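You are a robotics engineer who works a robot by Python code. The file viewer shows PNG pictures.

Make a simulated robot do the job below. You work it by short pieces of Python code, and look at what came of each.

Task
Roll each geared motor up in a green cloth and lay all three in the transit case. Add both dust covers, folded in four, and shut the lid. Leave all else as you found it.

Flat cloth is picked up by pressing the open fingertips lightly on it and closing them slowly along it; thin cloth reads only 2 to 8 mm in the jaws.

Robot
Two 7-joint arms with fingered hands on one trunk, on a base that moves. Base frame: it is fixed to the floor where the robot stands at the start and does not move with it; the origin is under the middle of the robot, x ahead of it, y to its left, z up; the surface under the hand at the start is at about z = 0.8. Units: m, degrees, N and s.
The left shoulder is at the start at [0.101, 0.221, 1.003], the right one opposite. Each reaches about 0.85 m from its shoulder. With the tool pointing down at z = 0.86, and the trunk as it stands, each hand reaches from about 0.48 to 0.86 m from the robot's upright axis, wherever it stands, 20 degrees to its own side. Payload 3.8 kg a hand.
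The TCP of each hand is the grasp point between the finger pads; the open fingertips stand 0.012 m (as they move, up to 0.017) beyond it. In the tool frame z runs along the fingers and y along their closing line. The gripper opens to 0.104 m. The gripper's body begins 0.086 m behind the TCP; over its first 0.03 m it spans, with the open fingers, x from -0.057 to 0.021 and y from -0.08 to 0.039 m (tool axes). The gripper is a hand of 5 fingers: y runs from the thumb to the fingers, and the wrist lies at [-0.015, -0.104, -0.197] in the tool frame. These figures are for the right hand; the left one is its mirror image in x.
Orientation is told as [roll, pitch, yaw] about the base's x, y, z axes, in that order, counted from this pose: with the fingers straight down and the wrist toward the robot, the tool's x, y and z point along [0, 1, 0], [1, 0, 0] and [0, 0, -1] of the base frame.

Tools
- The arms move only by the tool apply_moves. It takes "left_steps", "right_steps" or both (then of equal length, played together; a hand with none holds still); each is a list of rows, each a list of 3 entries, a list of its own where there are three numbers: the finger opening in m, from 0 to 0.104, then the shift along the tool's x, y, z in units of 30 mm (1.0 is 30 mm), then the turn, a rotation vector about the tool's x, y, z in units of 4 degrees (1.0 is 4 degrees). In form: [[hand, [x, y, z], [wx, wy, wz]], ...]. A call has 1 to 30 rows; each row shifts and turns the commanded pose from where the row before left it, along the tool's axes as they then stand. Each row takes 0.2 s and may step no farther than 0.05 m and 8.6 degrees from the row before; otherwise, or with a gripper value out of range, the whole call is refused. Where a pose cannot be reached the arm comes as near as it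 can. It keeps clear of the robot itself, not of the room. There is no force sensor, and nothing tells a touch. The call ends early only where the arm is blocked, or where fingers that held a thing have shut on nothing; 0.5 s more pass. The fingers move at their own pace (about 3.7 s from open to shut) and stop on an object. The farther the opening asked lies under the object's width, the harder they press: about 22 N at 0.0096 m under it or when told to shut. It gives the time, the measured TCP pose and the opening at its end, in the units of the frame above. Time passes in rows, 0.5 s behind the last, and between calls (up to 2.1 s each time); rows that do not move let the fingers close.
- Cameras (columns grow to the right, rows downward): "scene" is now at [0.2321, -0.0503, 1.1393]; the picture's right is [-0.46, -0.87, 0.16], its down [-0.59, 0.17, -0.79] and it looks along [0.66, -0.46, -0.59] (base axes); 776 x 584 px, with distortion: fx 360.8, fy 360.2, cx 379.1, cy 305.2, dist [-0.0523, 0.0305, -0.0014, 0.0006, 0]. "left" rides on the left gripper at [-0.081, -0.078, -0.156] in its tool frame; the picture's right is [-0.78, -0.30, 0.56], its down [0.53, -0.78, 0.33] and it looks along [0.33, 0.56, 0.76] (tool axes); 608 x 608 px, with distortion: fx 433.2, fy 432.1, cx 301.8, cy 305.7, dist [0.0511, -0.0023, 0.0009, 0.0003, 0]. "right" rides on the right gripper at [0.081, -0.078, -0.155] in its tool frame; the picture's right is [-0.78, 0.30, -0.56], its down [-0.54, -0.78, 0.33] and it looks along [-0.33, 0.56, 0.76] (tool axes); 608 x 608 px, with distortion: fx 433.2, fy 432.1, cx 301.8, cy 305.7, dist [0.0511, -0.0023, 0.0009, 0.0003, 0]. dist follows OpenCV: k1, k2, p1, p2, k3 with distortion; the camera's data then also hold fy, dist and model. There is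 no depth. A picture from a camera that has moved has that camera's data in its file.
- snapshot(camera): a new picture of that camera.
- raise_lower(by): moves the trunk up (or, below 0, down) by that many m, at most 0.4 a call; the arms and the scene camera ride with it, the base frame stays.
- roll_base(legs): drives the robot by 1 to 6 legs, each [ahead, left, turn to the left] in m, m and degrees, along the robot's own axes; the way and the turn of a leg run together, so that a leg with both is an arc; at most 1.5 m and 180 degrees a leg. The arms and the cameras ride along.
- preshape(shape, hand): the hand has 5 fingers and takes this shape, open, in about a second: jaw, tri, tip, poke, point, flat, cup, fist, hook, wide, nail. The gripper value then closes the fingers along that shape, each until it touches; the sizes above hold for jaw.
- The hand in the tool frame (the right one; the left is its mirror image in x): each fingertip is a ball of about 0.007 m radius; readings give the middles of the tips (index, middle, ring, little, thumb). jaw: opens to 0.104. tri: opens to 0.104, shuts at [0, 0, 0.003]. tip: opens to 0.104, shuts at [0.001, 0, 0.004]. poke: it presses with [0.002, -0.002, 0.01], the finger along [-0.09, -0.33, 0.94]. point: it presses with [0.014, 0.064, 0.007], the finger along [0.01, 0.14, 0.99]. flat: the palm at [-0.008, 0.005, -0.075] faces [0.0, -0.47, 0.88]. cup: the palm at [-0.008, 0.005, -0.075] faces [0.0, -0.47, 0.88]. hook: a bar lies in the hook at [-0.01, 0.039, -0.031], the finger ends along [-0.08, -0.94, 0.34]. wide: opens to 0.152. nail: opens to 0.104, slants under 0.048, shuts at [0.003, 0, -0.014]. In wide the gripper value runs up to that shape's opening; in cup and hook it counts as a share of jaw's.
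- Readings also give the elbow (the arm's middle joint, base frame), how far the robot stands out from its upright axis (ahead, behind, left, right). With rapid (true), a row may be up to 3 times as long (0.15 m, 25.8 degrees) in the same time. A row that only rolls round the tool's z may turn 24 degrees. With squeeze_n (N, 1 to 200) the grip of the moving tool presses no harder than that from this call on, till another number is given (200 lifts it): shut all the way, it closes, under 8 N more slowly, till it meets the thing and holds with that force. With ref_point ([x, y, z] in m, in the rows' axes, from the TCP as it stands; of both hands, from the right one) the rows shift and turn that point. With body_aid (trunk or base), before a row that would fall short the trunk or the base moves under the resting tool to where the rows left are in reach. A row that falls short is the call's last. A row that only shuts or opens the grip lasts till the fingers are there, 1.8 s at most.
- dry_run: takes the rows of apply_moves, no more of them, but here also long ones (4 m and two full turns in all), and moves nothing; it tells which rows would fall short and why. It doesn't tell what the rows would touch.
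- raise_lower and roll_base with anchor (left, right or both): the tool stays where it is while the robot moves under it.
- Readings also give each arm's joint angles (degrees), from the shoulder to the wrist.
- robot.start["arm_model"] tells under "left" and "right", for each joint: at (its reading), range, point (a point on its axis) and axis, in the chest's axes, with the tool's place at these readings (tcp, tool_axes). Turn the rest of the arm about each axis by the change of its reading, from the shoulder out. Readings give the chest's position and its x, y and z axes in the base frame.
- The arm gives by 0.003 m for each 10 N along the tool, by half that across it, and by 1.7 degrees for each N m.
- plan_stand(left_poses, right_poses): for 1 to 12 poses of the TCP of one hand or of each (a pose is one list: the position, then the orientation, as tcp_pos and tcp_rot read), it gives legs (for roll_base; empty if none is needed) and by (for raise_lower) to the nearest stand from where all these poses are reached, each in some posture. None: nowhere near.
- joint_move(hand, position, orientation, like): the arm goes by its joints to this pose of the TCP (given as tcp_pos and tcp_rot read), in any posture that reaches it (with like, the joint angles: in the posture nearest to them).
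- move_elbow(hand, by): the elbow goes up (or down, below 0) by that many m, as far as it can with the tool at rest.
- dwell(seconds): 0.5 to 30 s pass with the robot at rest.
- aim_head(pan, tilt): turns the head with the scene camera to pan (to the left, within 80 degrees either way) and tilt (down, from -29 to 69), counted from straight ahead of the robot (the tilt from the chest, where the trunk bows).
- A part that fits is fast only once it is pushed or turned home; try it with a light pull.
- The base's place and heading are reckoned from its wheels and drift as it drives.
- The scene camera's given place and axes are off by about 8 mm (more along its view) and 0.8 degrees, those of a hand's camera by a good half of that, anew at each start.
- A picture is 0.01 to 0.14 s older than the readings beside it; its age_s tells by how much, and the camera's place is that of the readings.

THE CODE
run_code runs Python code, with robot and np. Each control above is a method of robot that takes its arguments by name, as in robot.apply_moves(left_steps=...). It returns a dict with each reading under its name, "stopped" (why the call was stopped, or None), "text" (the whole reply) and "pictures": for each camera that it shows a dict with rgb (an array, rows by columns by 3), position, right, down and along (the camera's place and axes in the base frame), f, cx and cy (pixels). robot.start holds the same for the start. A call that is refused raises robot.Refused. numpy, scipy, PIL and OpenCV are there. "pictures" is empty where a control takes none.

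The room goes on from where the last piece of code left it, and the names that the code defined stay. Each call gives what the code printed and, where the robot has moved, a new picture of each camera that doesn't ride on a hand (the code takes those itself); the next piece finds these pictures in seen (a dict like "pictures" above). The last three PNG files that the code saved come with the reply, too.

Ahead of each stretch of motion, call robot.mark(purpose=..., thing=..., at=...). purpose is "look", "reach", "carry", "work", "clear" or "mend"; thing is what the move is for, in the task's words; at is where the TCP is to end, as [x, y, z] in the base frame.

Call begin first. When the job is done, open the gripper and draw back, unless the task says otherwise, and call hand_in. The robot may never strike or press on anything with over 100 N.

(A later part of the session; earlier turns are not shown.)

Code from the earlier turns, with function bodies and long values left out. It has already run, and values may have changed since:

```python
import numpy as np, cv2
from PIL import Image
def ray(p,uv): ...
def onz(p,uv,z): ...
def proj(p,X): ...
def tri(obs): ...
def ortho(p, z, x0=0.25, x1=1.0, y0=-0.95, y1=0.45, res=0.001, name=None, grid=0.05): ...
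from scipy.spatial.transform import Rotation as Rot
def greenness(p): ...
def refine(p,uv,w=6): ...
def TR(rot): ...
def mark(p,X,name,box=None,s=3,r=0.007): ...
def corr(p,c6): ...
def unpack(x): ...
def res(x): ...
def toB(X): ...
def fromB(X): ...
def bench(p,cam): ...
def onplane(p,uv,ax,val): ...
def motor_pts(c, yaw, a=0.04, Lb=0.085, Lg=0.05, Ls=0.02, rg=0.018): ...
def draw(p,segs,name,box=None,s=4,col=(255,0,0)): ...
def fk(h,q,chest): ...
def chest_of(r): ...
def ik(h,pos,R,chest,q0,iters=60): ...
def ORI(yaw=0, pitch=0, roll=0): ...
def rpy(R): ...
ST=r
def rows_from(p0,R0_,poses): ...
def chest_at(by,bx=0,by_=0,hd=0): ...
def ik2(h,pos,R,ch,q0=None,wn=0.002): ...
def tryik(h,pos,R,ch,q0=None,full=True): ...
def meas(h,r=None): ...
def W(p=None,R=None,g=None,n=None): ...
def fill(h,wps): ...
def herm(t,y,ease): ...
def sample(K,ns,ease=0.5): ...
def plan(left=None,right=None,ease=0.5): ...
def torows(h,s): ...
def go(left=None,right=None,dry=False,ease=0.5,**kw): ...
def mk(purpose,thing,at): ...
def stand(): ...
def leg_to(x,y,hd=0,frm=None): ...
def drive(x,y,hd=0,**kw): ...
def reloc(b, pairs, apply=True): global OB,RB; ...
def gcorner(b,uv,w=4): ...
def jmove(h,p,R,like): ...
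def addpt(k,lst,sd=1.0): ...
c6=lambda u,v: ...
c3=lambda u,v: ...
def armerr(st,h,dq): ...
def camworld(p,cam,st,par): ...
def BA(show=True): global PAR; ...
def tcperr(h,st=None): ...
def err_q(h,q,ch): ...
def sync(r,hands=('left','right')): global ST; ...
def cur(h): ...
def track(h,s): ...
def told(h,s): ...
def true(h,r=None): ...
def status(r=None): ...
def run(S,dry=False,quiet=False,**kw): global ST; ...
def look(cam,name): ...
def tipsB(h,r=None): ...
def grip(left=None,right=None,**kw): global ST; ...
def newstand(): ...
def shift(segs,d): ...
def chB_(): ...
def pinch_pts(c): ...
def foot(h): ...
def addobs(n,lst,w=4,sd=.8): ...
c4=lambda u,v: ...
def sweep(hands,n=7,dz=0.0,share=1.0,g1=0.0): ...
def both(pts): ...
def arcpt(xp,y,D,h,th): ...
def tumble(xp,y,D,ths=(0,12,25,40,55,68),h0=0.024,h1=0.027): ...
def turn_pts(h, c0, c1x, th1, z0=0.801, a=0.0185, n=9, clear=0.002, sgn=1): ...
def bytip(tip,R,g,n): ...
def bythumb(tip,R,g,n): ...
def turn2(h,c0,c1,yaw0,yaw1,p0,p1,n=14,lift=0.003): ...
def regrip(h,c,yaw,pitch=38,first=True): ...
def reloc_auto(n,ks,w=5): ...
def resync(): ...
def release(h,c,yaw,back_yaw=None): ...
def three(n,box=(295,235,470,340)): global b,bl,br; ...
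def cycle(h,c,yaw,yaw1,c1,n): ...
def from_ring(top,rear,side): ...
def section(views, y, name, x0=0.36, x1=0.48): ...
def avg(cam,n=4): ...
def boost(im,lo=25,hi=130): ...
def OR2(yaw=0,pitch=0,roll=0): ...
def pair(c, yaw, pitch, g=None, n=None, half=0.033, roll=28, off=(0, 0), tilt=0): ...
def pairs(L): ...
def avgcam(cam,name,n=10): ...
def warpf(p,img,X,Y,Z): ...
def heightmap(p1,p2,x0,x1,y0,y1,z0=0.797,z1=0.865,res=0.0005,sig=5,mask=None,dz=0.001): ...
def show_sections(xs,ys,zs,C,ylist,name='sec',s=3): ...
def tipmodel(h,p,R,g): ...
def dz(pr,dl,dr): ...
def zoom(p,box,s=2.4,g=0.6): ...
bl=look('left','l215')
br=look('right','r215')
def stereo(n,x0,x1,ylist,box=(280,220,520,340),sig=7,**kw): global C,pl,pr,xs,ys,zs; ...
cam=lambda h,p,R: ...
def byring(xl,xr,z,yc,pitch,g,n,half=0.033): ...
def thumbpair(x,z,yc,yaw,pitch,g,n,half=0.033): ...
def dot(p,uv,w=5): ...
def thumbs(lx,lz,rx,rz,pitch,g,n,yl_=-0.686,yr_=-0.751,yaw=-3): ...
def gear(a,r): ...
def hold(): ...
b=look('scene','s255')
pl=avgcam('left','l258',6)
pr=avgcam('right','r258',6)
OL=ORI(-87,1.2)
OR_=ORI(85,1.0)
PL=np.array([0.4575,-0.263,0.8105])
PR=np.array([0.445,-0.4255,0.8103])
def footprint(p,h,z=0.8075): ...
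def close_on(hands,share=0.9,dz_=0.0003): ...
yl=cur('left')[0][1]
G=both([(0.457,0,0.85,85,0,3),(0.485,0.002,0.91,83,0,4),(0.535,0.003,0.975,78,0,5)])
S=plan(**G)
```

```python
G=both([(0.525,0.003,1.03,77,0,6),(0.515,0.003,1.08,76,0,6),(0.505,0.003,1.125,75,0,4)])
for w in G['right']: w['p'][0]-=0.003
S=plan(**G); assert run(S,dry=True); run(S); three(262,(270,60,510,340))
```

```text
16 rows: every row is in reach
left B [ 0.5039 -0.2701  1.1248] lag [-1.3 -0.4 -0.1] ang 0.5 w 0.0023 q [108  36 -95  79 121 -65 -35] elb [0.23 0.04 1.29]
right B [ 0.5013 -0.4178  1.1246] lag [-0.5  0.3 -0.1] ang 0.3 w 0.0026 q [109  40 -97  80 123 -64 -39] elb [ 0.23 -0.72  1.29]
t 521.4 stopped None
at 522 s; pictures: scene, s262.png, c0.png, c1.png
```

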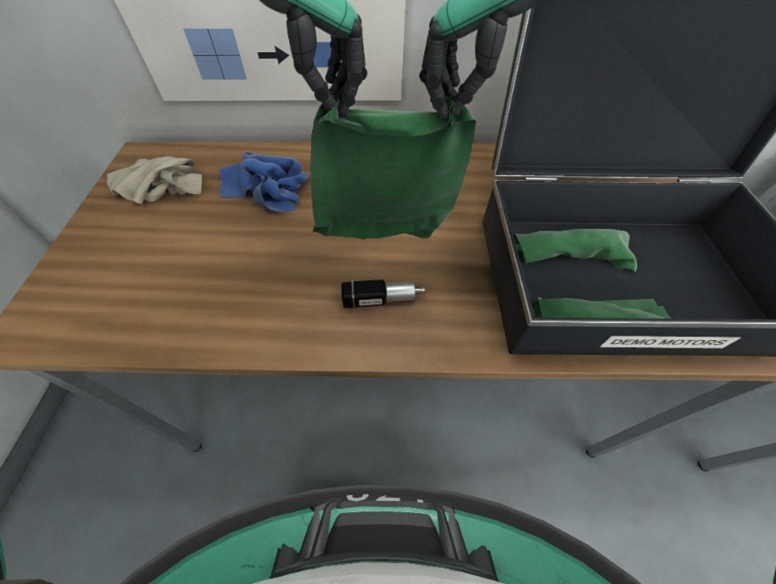

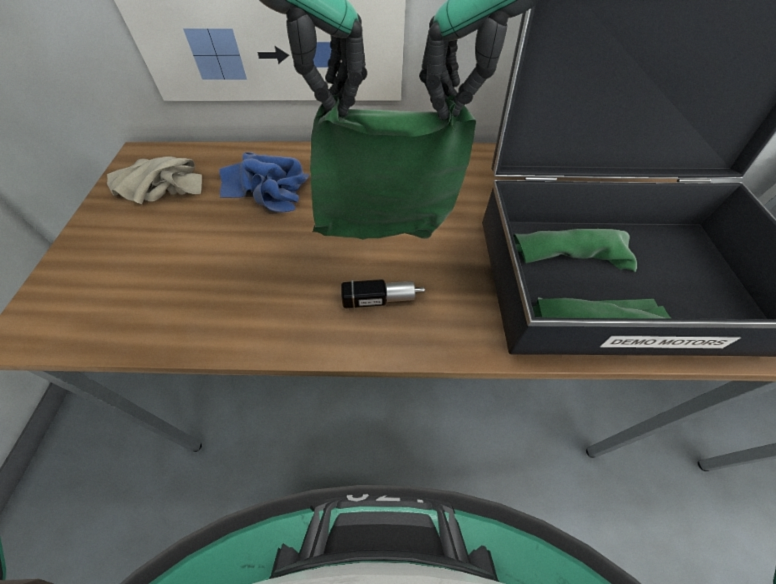

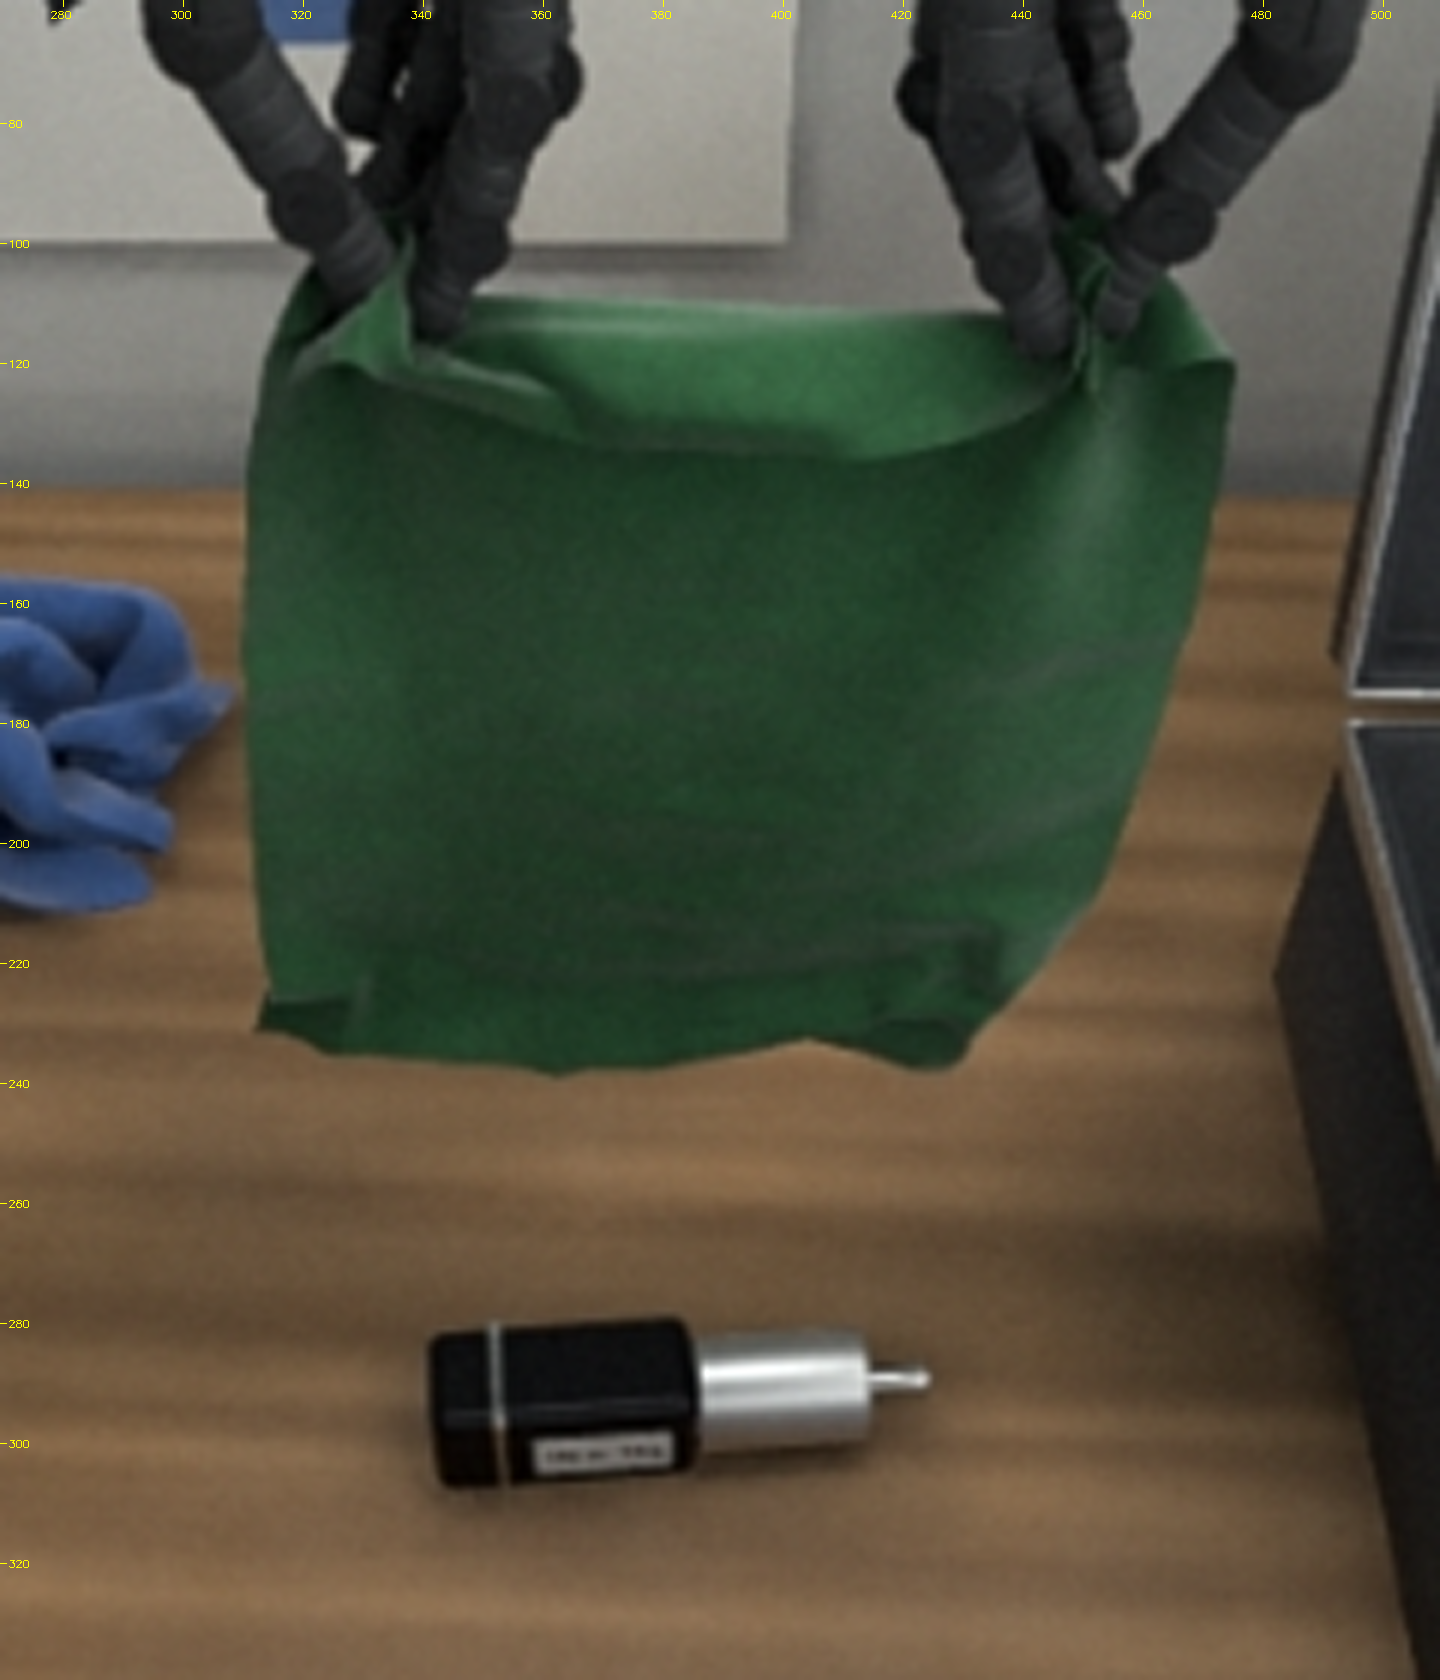

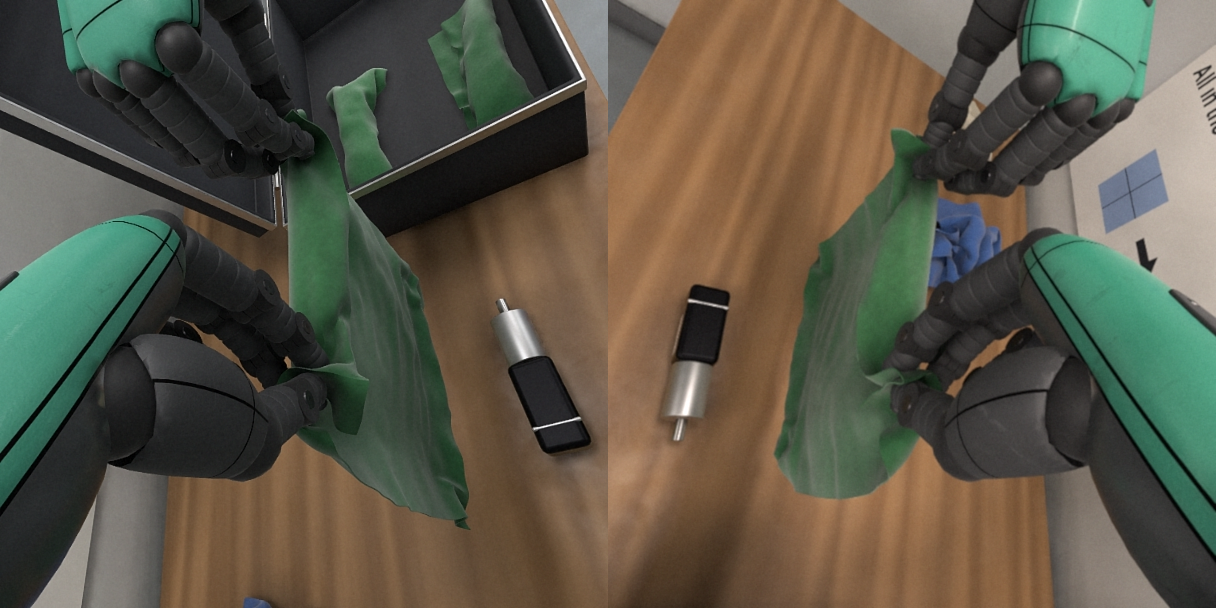

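```python
tipS=tri([(b,np.array([424,289.])),(bl,np.array([500.5,299.5])),(br,np.array([68.5,440.]))]); print('shaft tip',tipS)
rf=tri([(b,np.array([352,280.])),(bl,np.array([534,430.])),(br,np.array([120.5,308.]))]); print('ring front',rf)
rr=tri([(b,np.array([353,297.])),(bl,np.array([578,418.])),(br,np.array([81,300.5]))]); print('ring rear',rr)
print('cloth corners',tri([(b,np.array([312,231.])),(bl,np.array([470,528.])),(br,np.array([212,244.]))]))
ortho(b,0.82,0.36,0.52,-0.46,-0.22,0.0003,'o1',grid=0.02)
```

```text
shaft tip (array([ 0.4494, -0.4089,  0.8196]), [array([-0.5,  0.4]), array([-0.8, -0.9]), array([ 0.1, -0.1])])
ring front (array([ 0.4557, -0.2781,  0.8359]), [array([-0.6,  0.4]), array([-1.6, -1.5]), array([-0.1, -0.3])])
ring rear (array([ 0.4203, -0.2821,  0.834 ]), [array([-0.5,  0.1]), array([ 0.2, -0.9]), array([0.6, 0.3])])
cloth corners (array([ 0.5123, -0.209 ,  0.9029]), [array([-0.8, -0.4]), array([-3.8, -0.8]), array([-3. ,  0.1])])
at 522 s; pictures: o1.png
```

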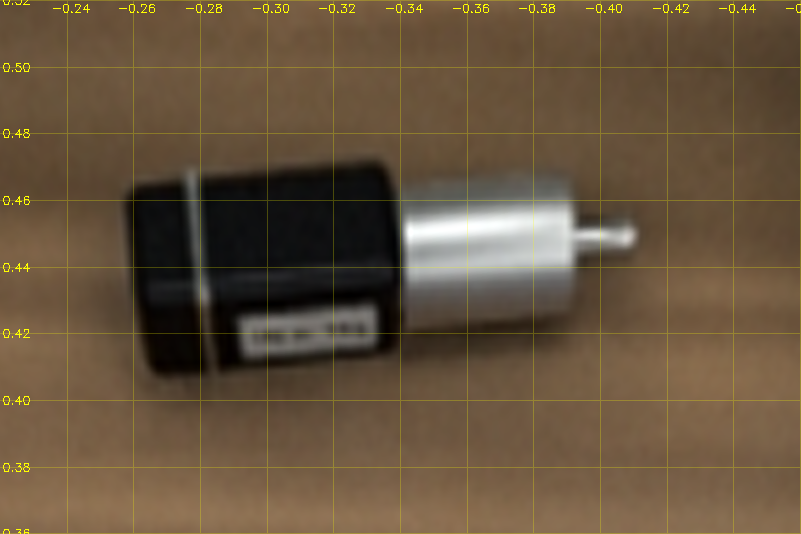

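```python
def edge(x,z,yaw,roll,n,yc=-0.341,half=0.0738,rot=5,g=None,x0=0.443):
    Q=Rot.from_euler('z',rot,degrees=True).as_matrix(); c=np.array([x0,yc,0])
    return W(c+Q@np.array([x-x0,half,z]),ORI(-yaw+rot,0,-roll),g,n),W(c+Q@np.array([x-x0,-half,z]),ORI(yaw+rot,0,roll),g,n)
mk('mend','green cloth',[0.486,-0.265,0.83])
L=[edge(0.41,1.112,78,0,5),edge(0.335,1.06,80,0,5),edge(0.34,0.98,80,0,4),edge(0.375,0.905,80,0,4),edge(0.412,0.866,80,0,3),edge(0.458,0.859,79,3,4),edge(0.481,0.846,78,6,3),edge(0.485,0.829,77,8,3)]
S=plan(**pairs(L)); assert run(S,dry=True); run(S); three(263,(280,220,500,380))
```

```text
31 rows: every row is in reach
left B [ 0.4777 -0.264   0.8285] lag [-0.8 -0.8 -0.4] ang 0.5 w 0.0017 q [  78   33 -100   70  119  -44  -50] elb [0.24 0.02 1.15]
right B [ 0.4906 -0.4097  0.8285] lag [-0.3  0.9 -0. ] ang 0.3 w 0.0026 q [ 76  27 -99  58 126 -54 -68] elb [ 0.25 -0.66  1.14]
t 529.2 stopped None
at 529 s; pictures: scene, s263.png, c0.png, c1.png
```

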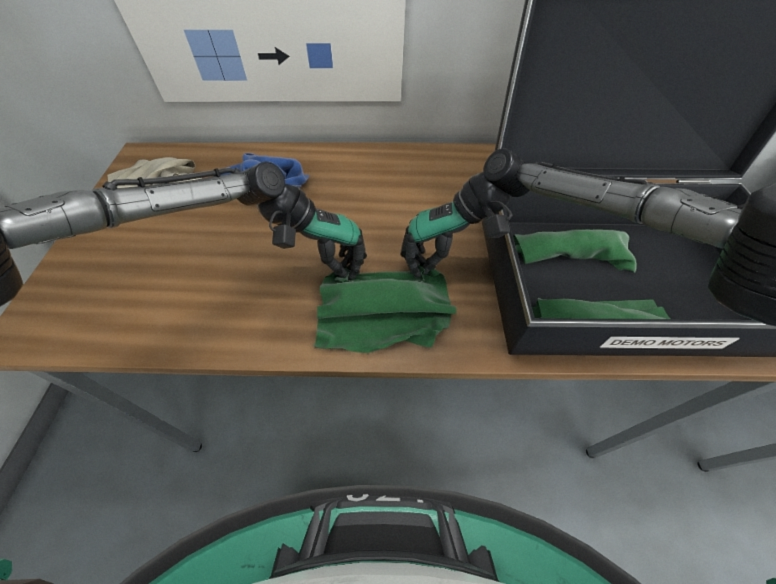

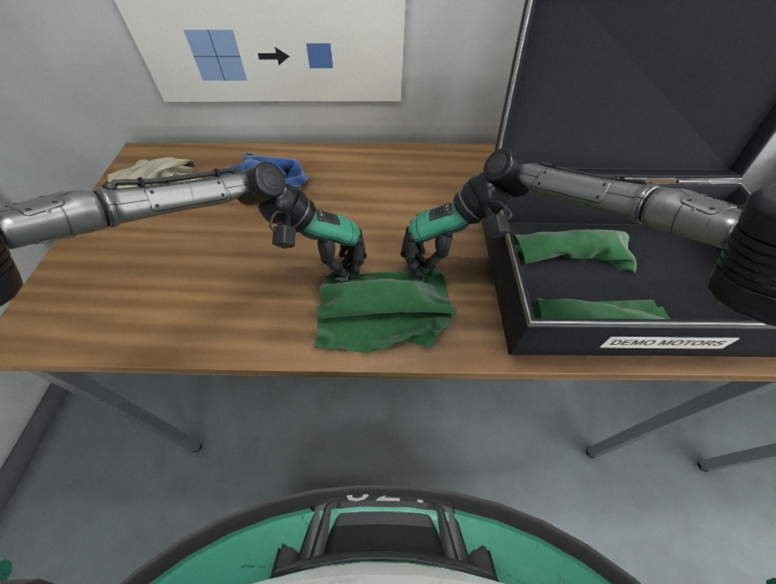

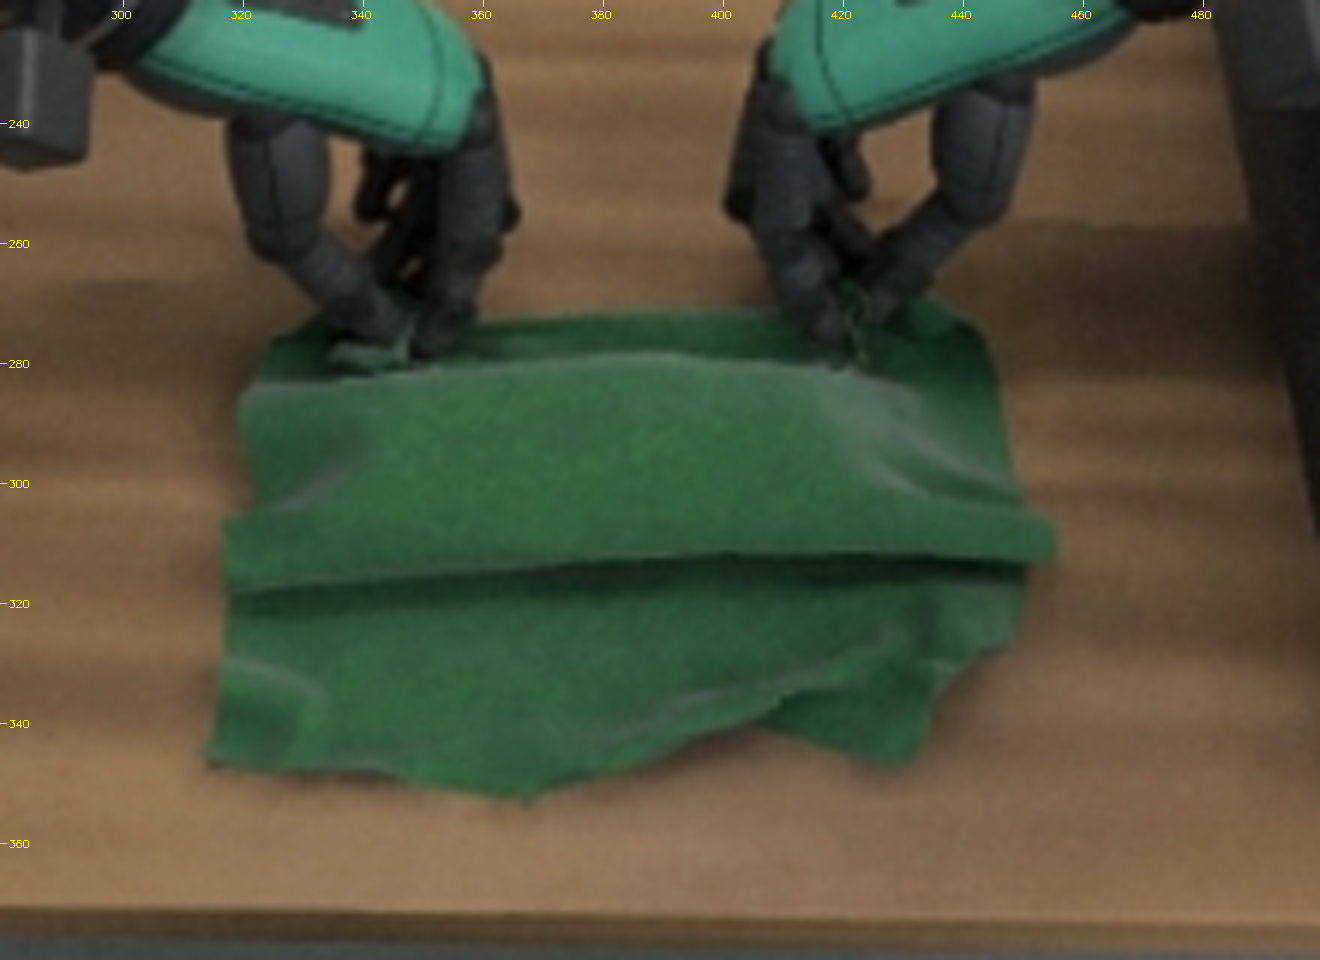

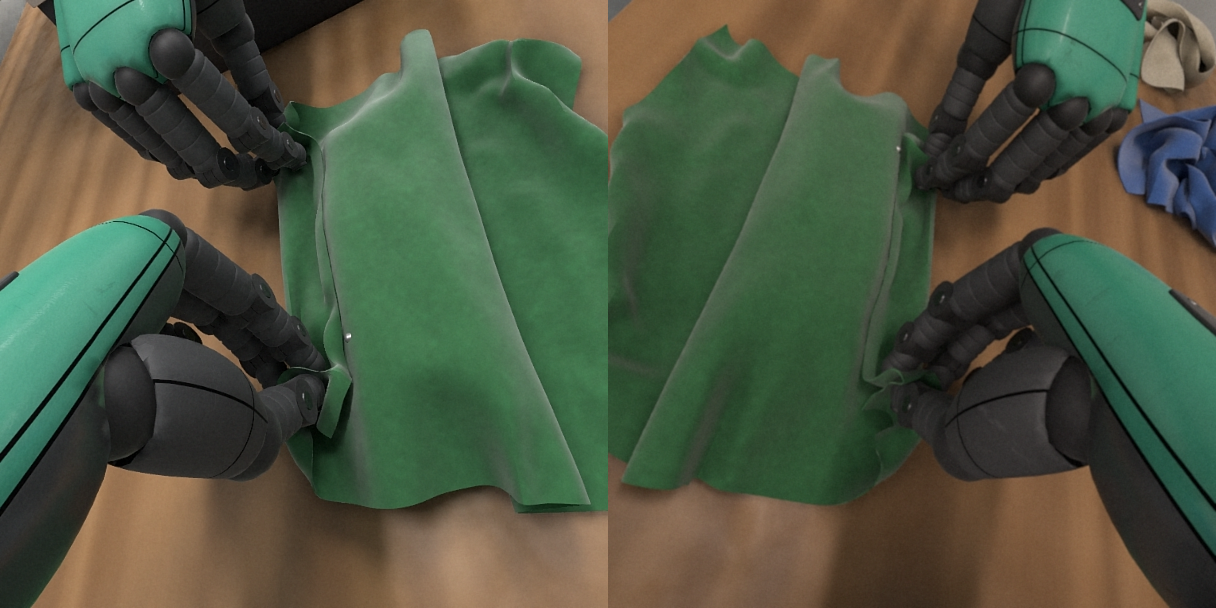

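```python
status()
```

```text
left B [ 0.4777 -0.264   0.8285] lag [-0.8 -0.8 -0.4] ang 0.5 w 0.0017 q [  78   33 -100   70  119  -44  -50] elb [0.24 0.02 1.15]
right B [ 0.4906 -0.4097  0.8285] lag [-0.3  0.9 -0. ] ang 0.3 w 0.0026 q [ 76  27 -99  58 126 -54 -68] elb [ 0.25 -0.66  1.14]
t 529.2 stopped None
at 529 s; pictures: none, as the robot has not moved
```

```python
three(264)
```

```text
at 529 s; pictures: s264.png, c0.png, c1.png
```

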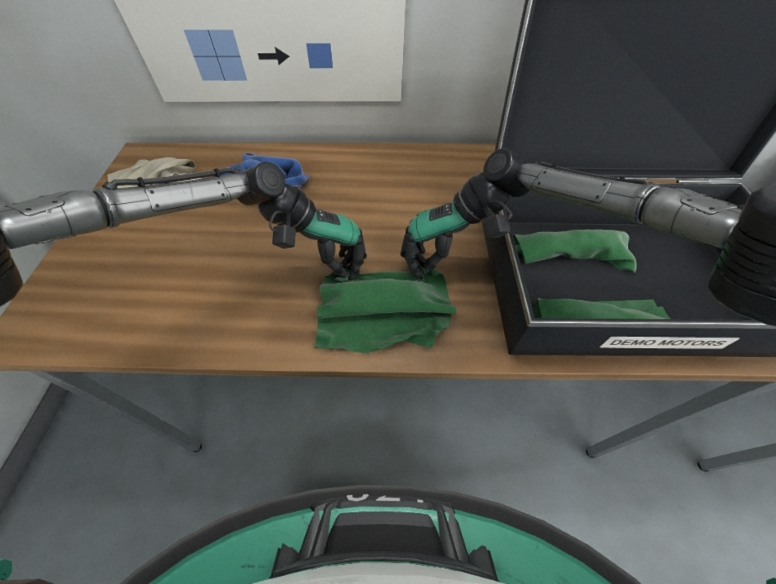

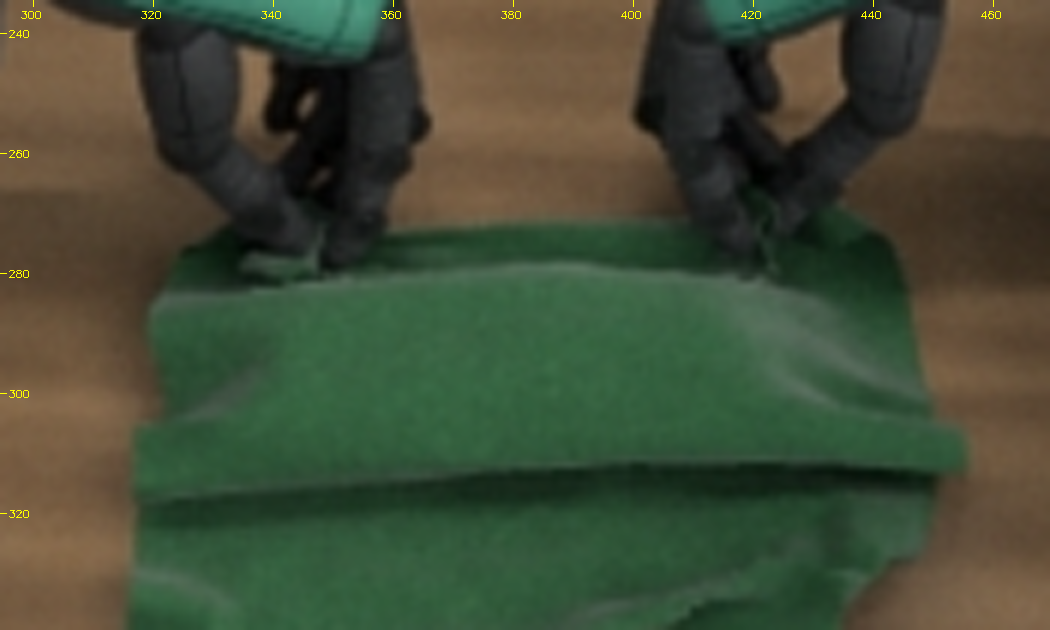

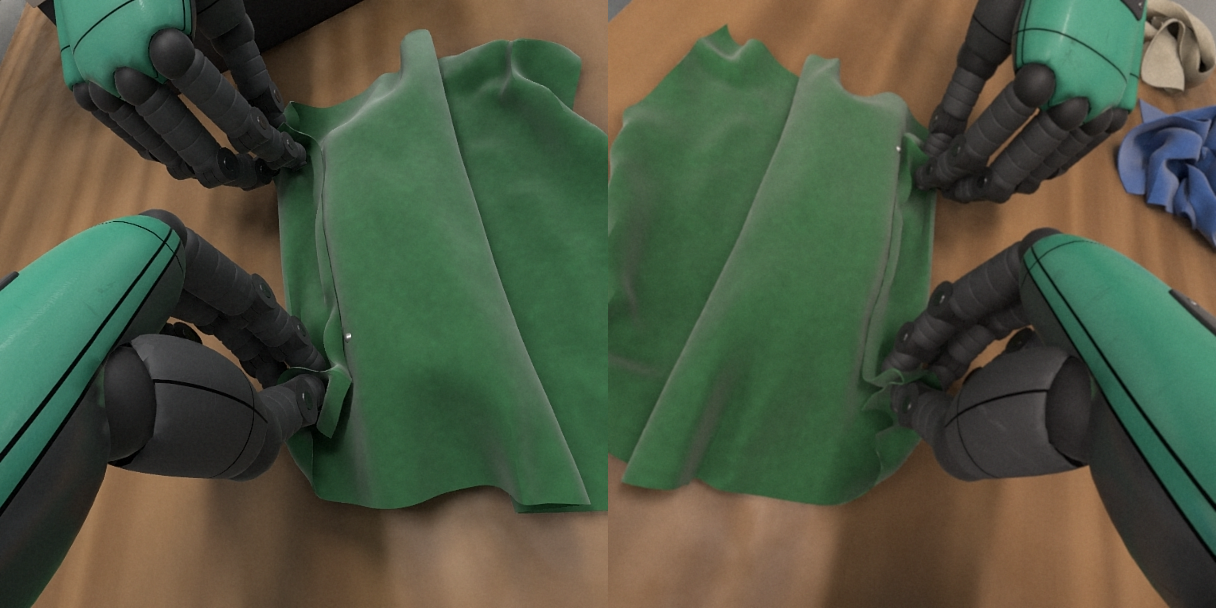

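```python
print(tipsB('left').round(4)); print(tipsB('right').round(4))
```

```text
[[ 0.4762 -0.2741  0.8255]
 [ 0.4894 -0.266   0.8247]
 [ 0.5048 -0.2577  0.8237]
 [ 0.5201 -0.2547  0.8343]
 [ 0.4767 -0.2618  0.8273]]
[[ 0.483  -0.3993  0.8259]
 [ 0.5019 -0.4035  0.8241]
 [ 0.5187 -0.4108  0.8244]
 [ 0.5342 -0.4096  0.8347]
 [ 0.4889 -0.411   0.8286]]
at 529 s; pictures: none, as the robot has not moved
```

```python
mk('clear','green cloth',[0.47,-0.30,0.90])
c_=[0.4405,-0.328,0.885]
L=[edge(0.4865,0.8280,77,8,3,g=0.022),edge(0.5005,0.832,77,8,3,g=0.026),edge(0.508,0.868,70,10,4,g=0.036),edge(0.49,0.895,35,20,5,g=0.05),pair(c_,5,12.5,0.066,6)]
S=plan(**pairs(L))
for h in S:
    print(h,np.array([tipmodel(h,p,R,g)[:,2].min() for p,R,g in S[h]]).round(3))
print(min(np.linalg.norm(tipmodel('left',*a)[:,None]-tipmodel('right',*c)[None],axis=2).min() for a,c in zip(S['left'],S['right'])))
print(run(S,dry=True))
```

```text
left [0.823 0.823 0.823 0.823 0.824 0.827 0.832 0.842 0.853 0.862 0.869 0.876
 0.881 0.885 0.885 0.886 0.885 0.883 0.88  0.876 0.874]
right [0.823 0.823 0.823 0.823 0.824 0.827 0.832 0.842 0.853 0.862 0.869 0.876
 0.881 0.885 0.885 0.886 0.885 0.883 0.88  0.876 0.874]
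0.05164885638340569
21 rows: every row is in reach
True
at 529 s; pictures: scene
```

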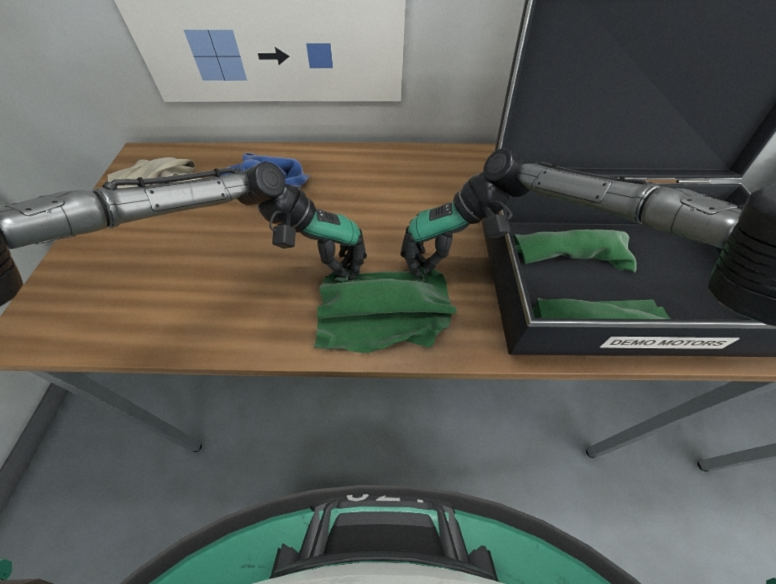

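```python
run(S)
stereo(265,0.33,0.54,[-0.26,-0.28,-0.30,-0.33,-0.36,-0.385])
```

```text
left B [ 0.4366 -0.2951  0.8845] lag [-1.  -0.5 -0.1] ang 0.5 w 0.0637 q [ 66  50 -96 117   3 -49 114] elb [0.17 0.09 1.13]
right B [ 0.4437 -0.3598  0.8852] lag [0.  1.2 0.1] ang 0.4 w 0.0653 q [ 54  50 -82 112  11 -37  93] elb [ 0.15 -0.76  1.1 ]
t 535.6 stopped None
at 536 s; pictures: scene, c0.png, c1.png, sec.png
```

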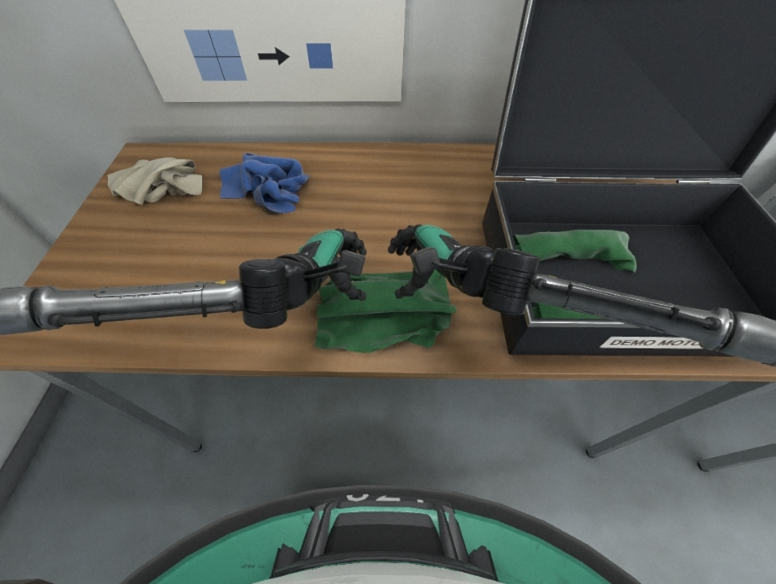

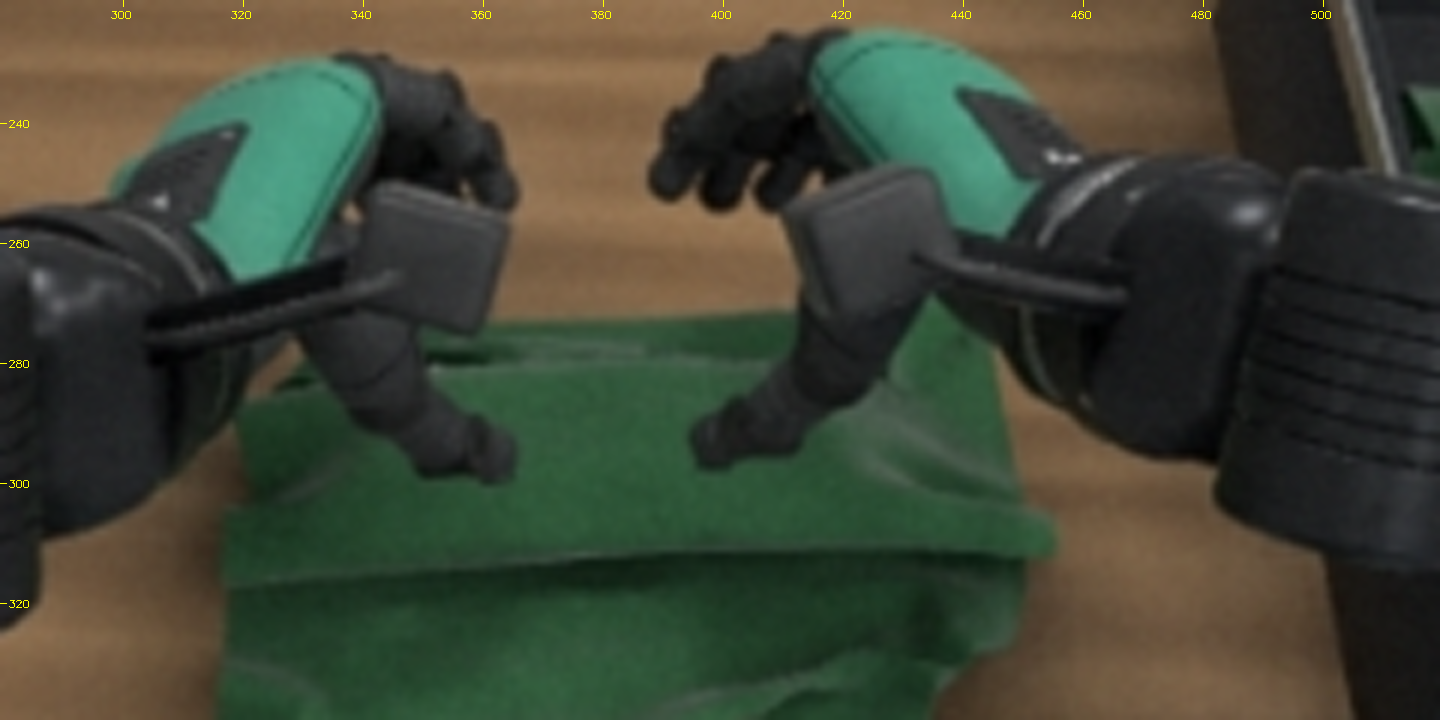

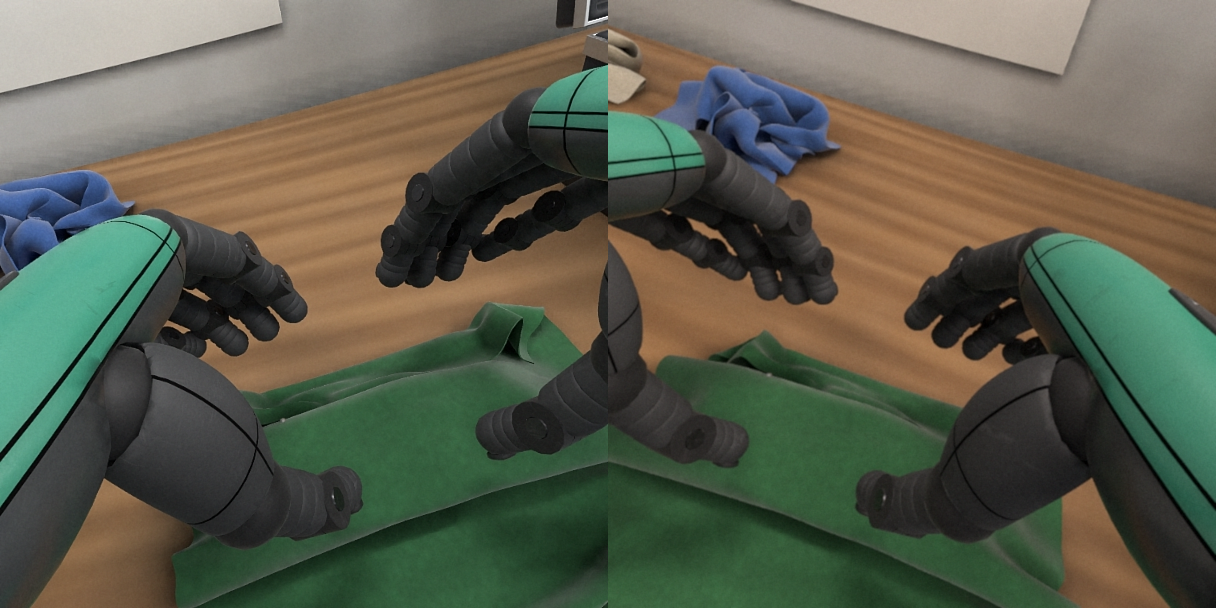

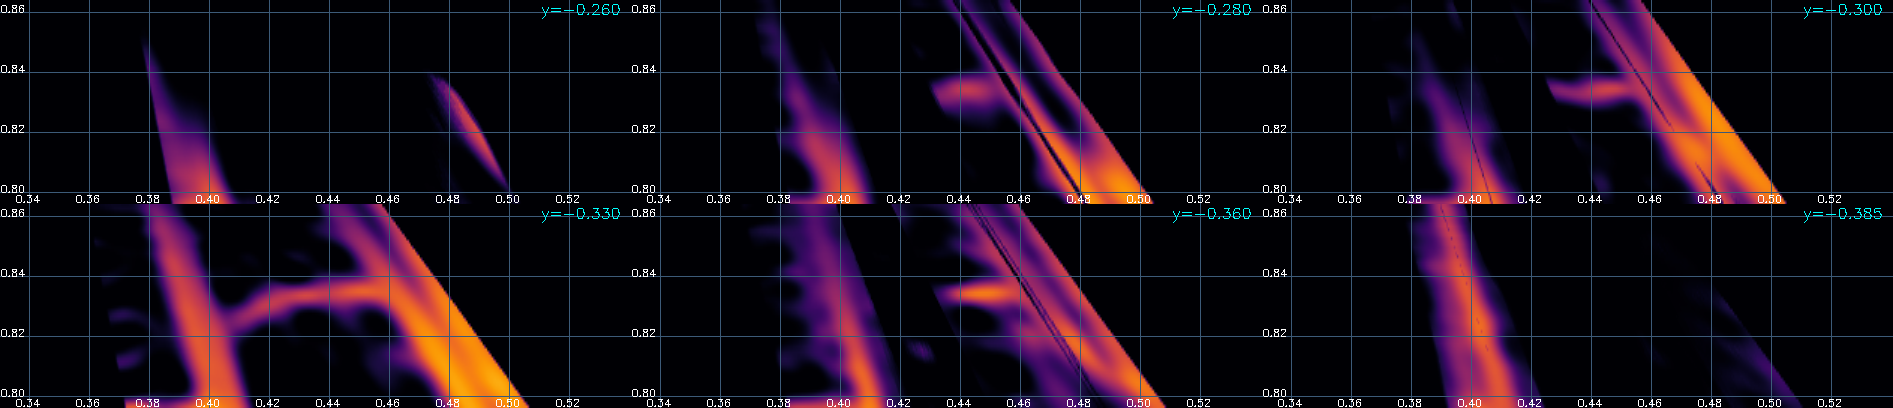

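```python
c_=np.array([0.4412,-0.328,0.8168])
mk('reach','geared motor in green cloth',c_+[0,0.033,0])
L=[thumbpair(0.408,0.843,-0.328,5,12.5,0.066,4),thumbpair(0.4095,0.8110,-0.328,5,12.5,0.064,5),thumbpair(0.4135,0.8095,-0.328,5,12.5,0.047,4),pair(c_,5,12.5,0.036,3)]
S=plan(**pairs(L))
for h in S: print(h,tipmodel(h,*S[h][8]).round(3).tolist(),'\n',tipmodel(h,*S[h][-1]).round(3).tolist())
assert run(S,dry=True); run(S)
grip(left=0.017,right=0.014)
print(tipsB('left').round(4)); print(tipsB('right').round(4))
three(266,(280,220,520,360))
```

```text
left [[0.483, -0.299, 0.83], [0.484, -0.284, 0.822], [0.483, -0.267, 0.818], [0.483, -0.248, 0.822], [0.407, -0.3, 0.811]] 
 [[0.463, -0.3, 0.822], [0.464, -0.285, 0.814], [0.463, -0.268, 0.809], [0.463, -0.249, 0.813], [0.414, -0.299, 0.809]]
right [[0.488, -0.35, 0.83], [0.491, -0.365, 0.822], [0.493, -0.382, 0.818], [0.496, -0.401, 0.822], [0.412, -0.363, 0.811]] 
 [[0.468, -0.352, 0.822], [0.471, -0.366, 0.814], [0.473, -0.383, 0.809], [0.476, -0.402, 0.813], [0.419, -0.362, 0.809]]
16 rows: every row is in reach
left B [ 0.4381 -0.2958  0.8176] lag [-0.3 -1.1  1.1] ang 0.4 w 0.038 q [ 58  45 -96 107  -7 -44 119] elb [0.17 0.07 1.1 ]
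right B [ 0.4445 -0.3604  0.8171] lag [0.4 0.4 0.4] ang 0.2 w 0.036 q [ 46  45 -81 102   0 -31  97] elb [ 0.15 -0.74  1.06]
t 539.4 stopped None
left B [ 0.4365 -0.2963  0.8178] lag [-1.8 -1.6  1.3] ang 0.3 w 0.035 q [ 58  46 -96 107  -7 -44 119] elb [0.17 0.07 1.1 ]
right B [ 0.444  -0.3606  0.8171] lag [-0.1  0.2  0.4] ang 0.3 w 0.0314 q [ 46  45 -81 102   0 -31  97] elb [ 0.14 -0.74  1.06]
t 540.5 stopped None
[[ 0.4637 -0.2997  0.8222]
 [ 0.4636 -0.2862  0.8144]
 [ 0.4609 -0.2703  0.8109]
 [ 0.4576 -0.2509  0.8135]
 [ 0.4129 -0.3016  0.811 ]]
[[ 0.4683 -0.3507  0.8233]
 [ 0.4715 -0.366   0.8139]
 [ 0.4724 -0.3823  0.809 ]
 [ 0.4713 -0.4023  0.8135]
 [ 0.4241 -0.3611  0.8106]]
at 543 s; pictures: scene, s266.png, c0.png, c1.png
```

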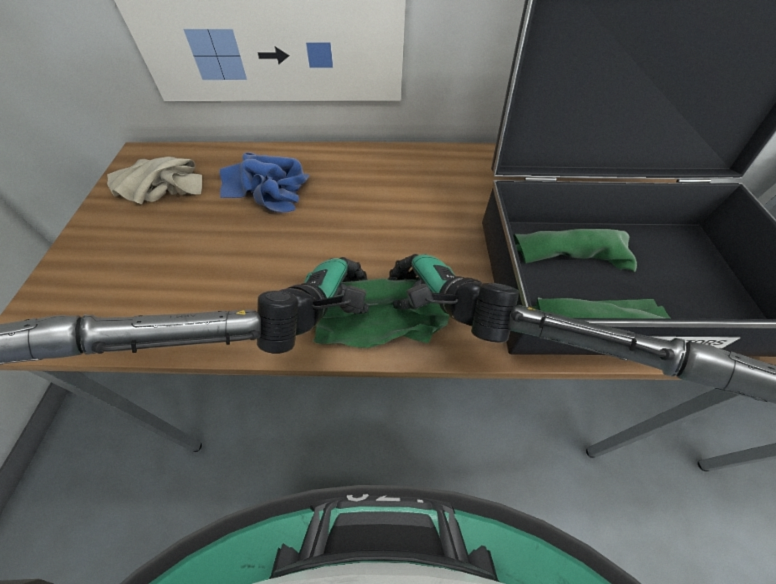

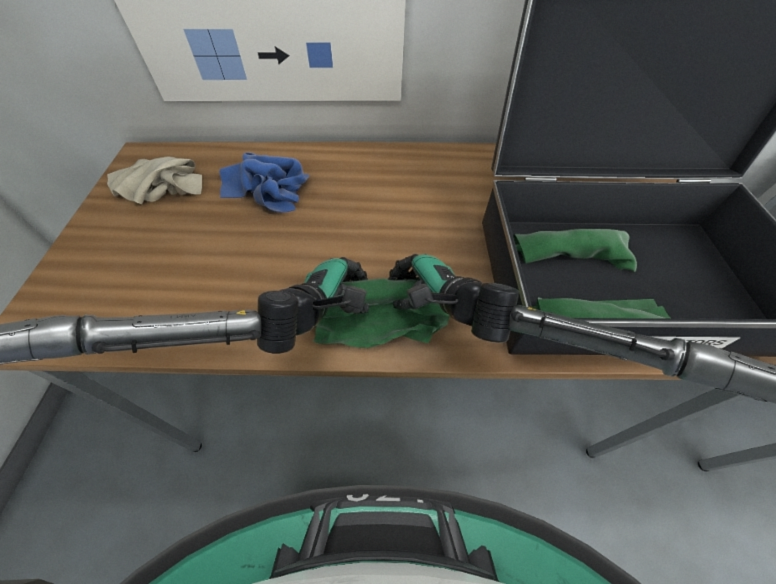

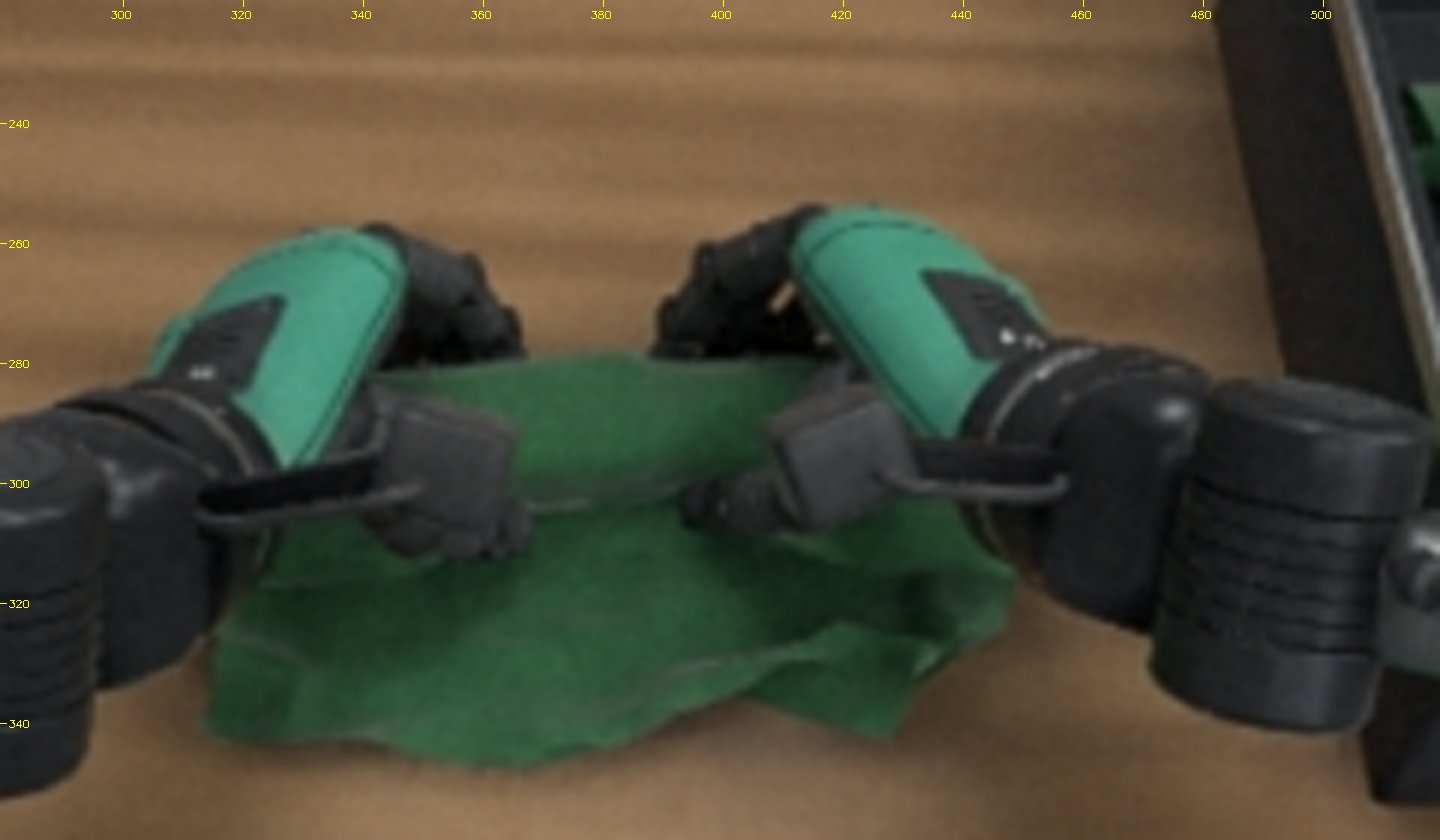

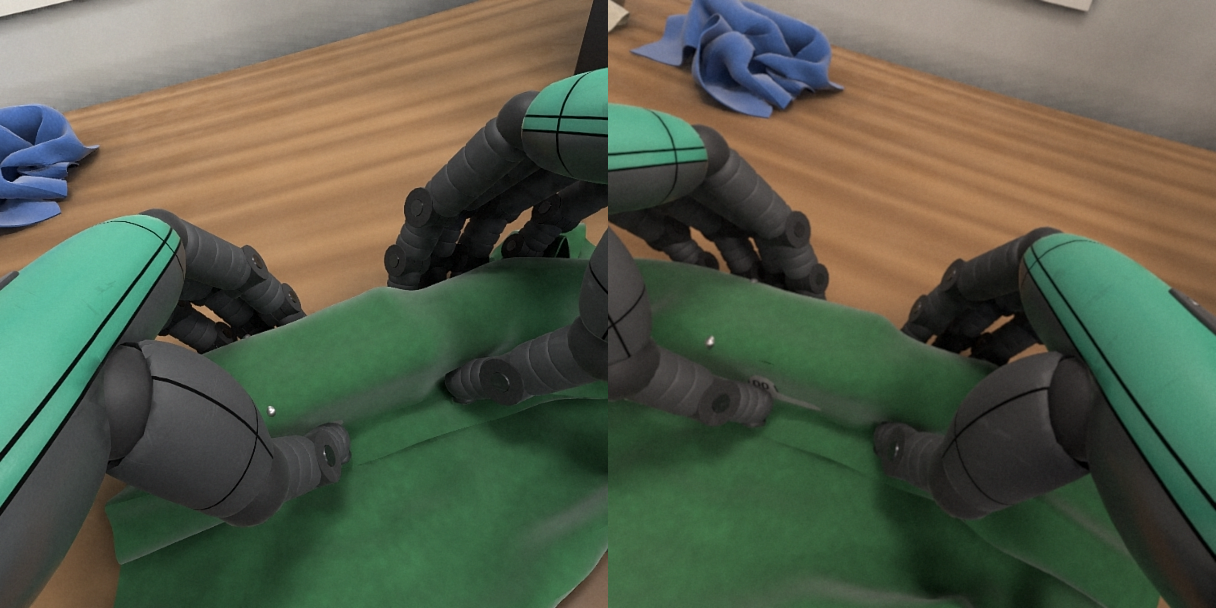

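```python
c0,f=hold(); print(c0)
mk('carry','geared motor in green cloth',[0.58,-0.295,1.0])
L=[f(c0+[0,0,0.012],n=3),f([0.447,-0.328,0.87],n=4),f([0.50,-0.328,0.965],dyaw=-3,n=5),f([0.575,-0.328,1.01],dyaw=-5,n=5)]
S=plan(**pairs(L))
assert run(S,dry=True); run(S)
print(tipsB('left').round(4)); print(tipsB('right').round(4))
three(267,(280,140,520,360))
```

```text
[ 0.4412 -0.328   0.8168]
17 rows: every row is in reach
left B [ 0.5749 -0.2949  1.0092] lag [-0.1 -0.3 -0.6] ang 0.2 w 0.032 q [ 89  41 -96  95  45 -36  84] elb [0.22 0.06 1.2 ]
right B [ 0.5765 -0.3595  1.0095] lag [ 1.5  1.3 -0.3] ang 0.2 w 0.0257 q [ 76  40 -81  94  42 -41  77] elb [ 0.22 -0.72  1.16]
t 547.2 stopped None
[[ 0.601  -0.3019  1.0137]
 [ 0.6002 -0.2866  1.0061]
 [ 0.6007 -0.2711  1.0012]
 [ 0.5979 -0.2508  1.0035]
 [ 0.5506 -0.2968  1.0019]]
[[ 0.6021 -0.3517  1.0147]
 [ 0.5979 -0.3678  1.0058]
 [ 0.5916 -0.3846  1.0004]
 [ 0.596  -0.4018  1.0044]
 [ 0.5618 -0.3568  1.0064]]
at 549 s; pictures: scene, s267.png, c0.png, c1.png
```

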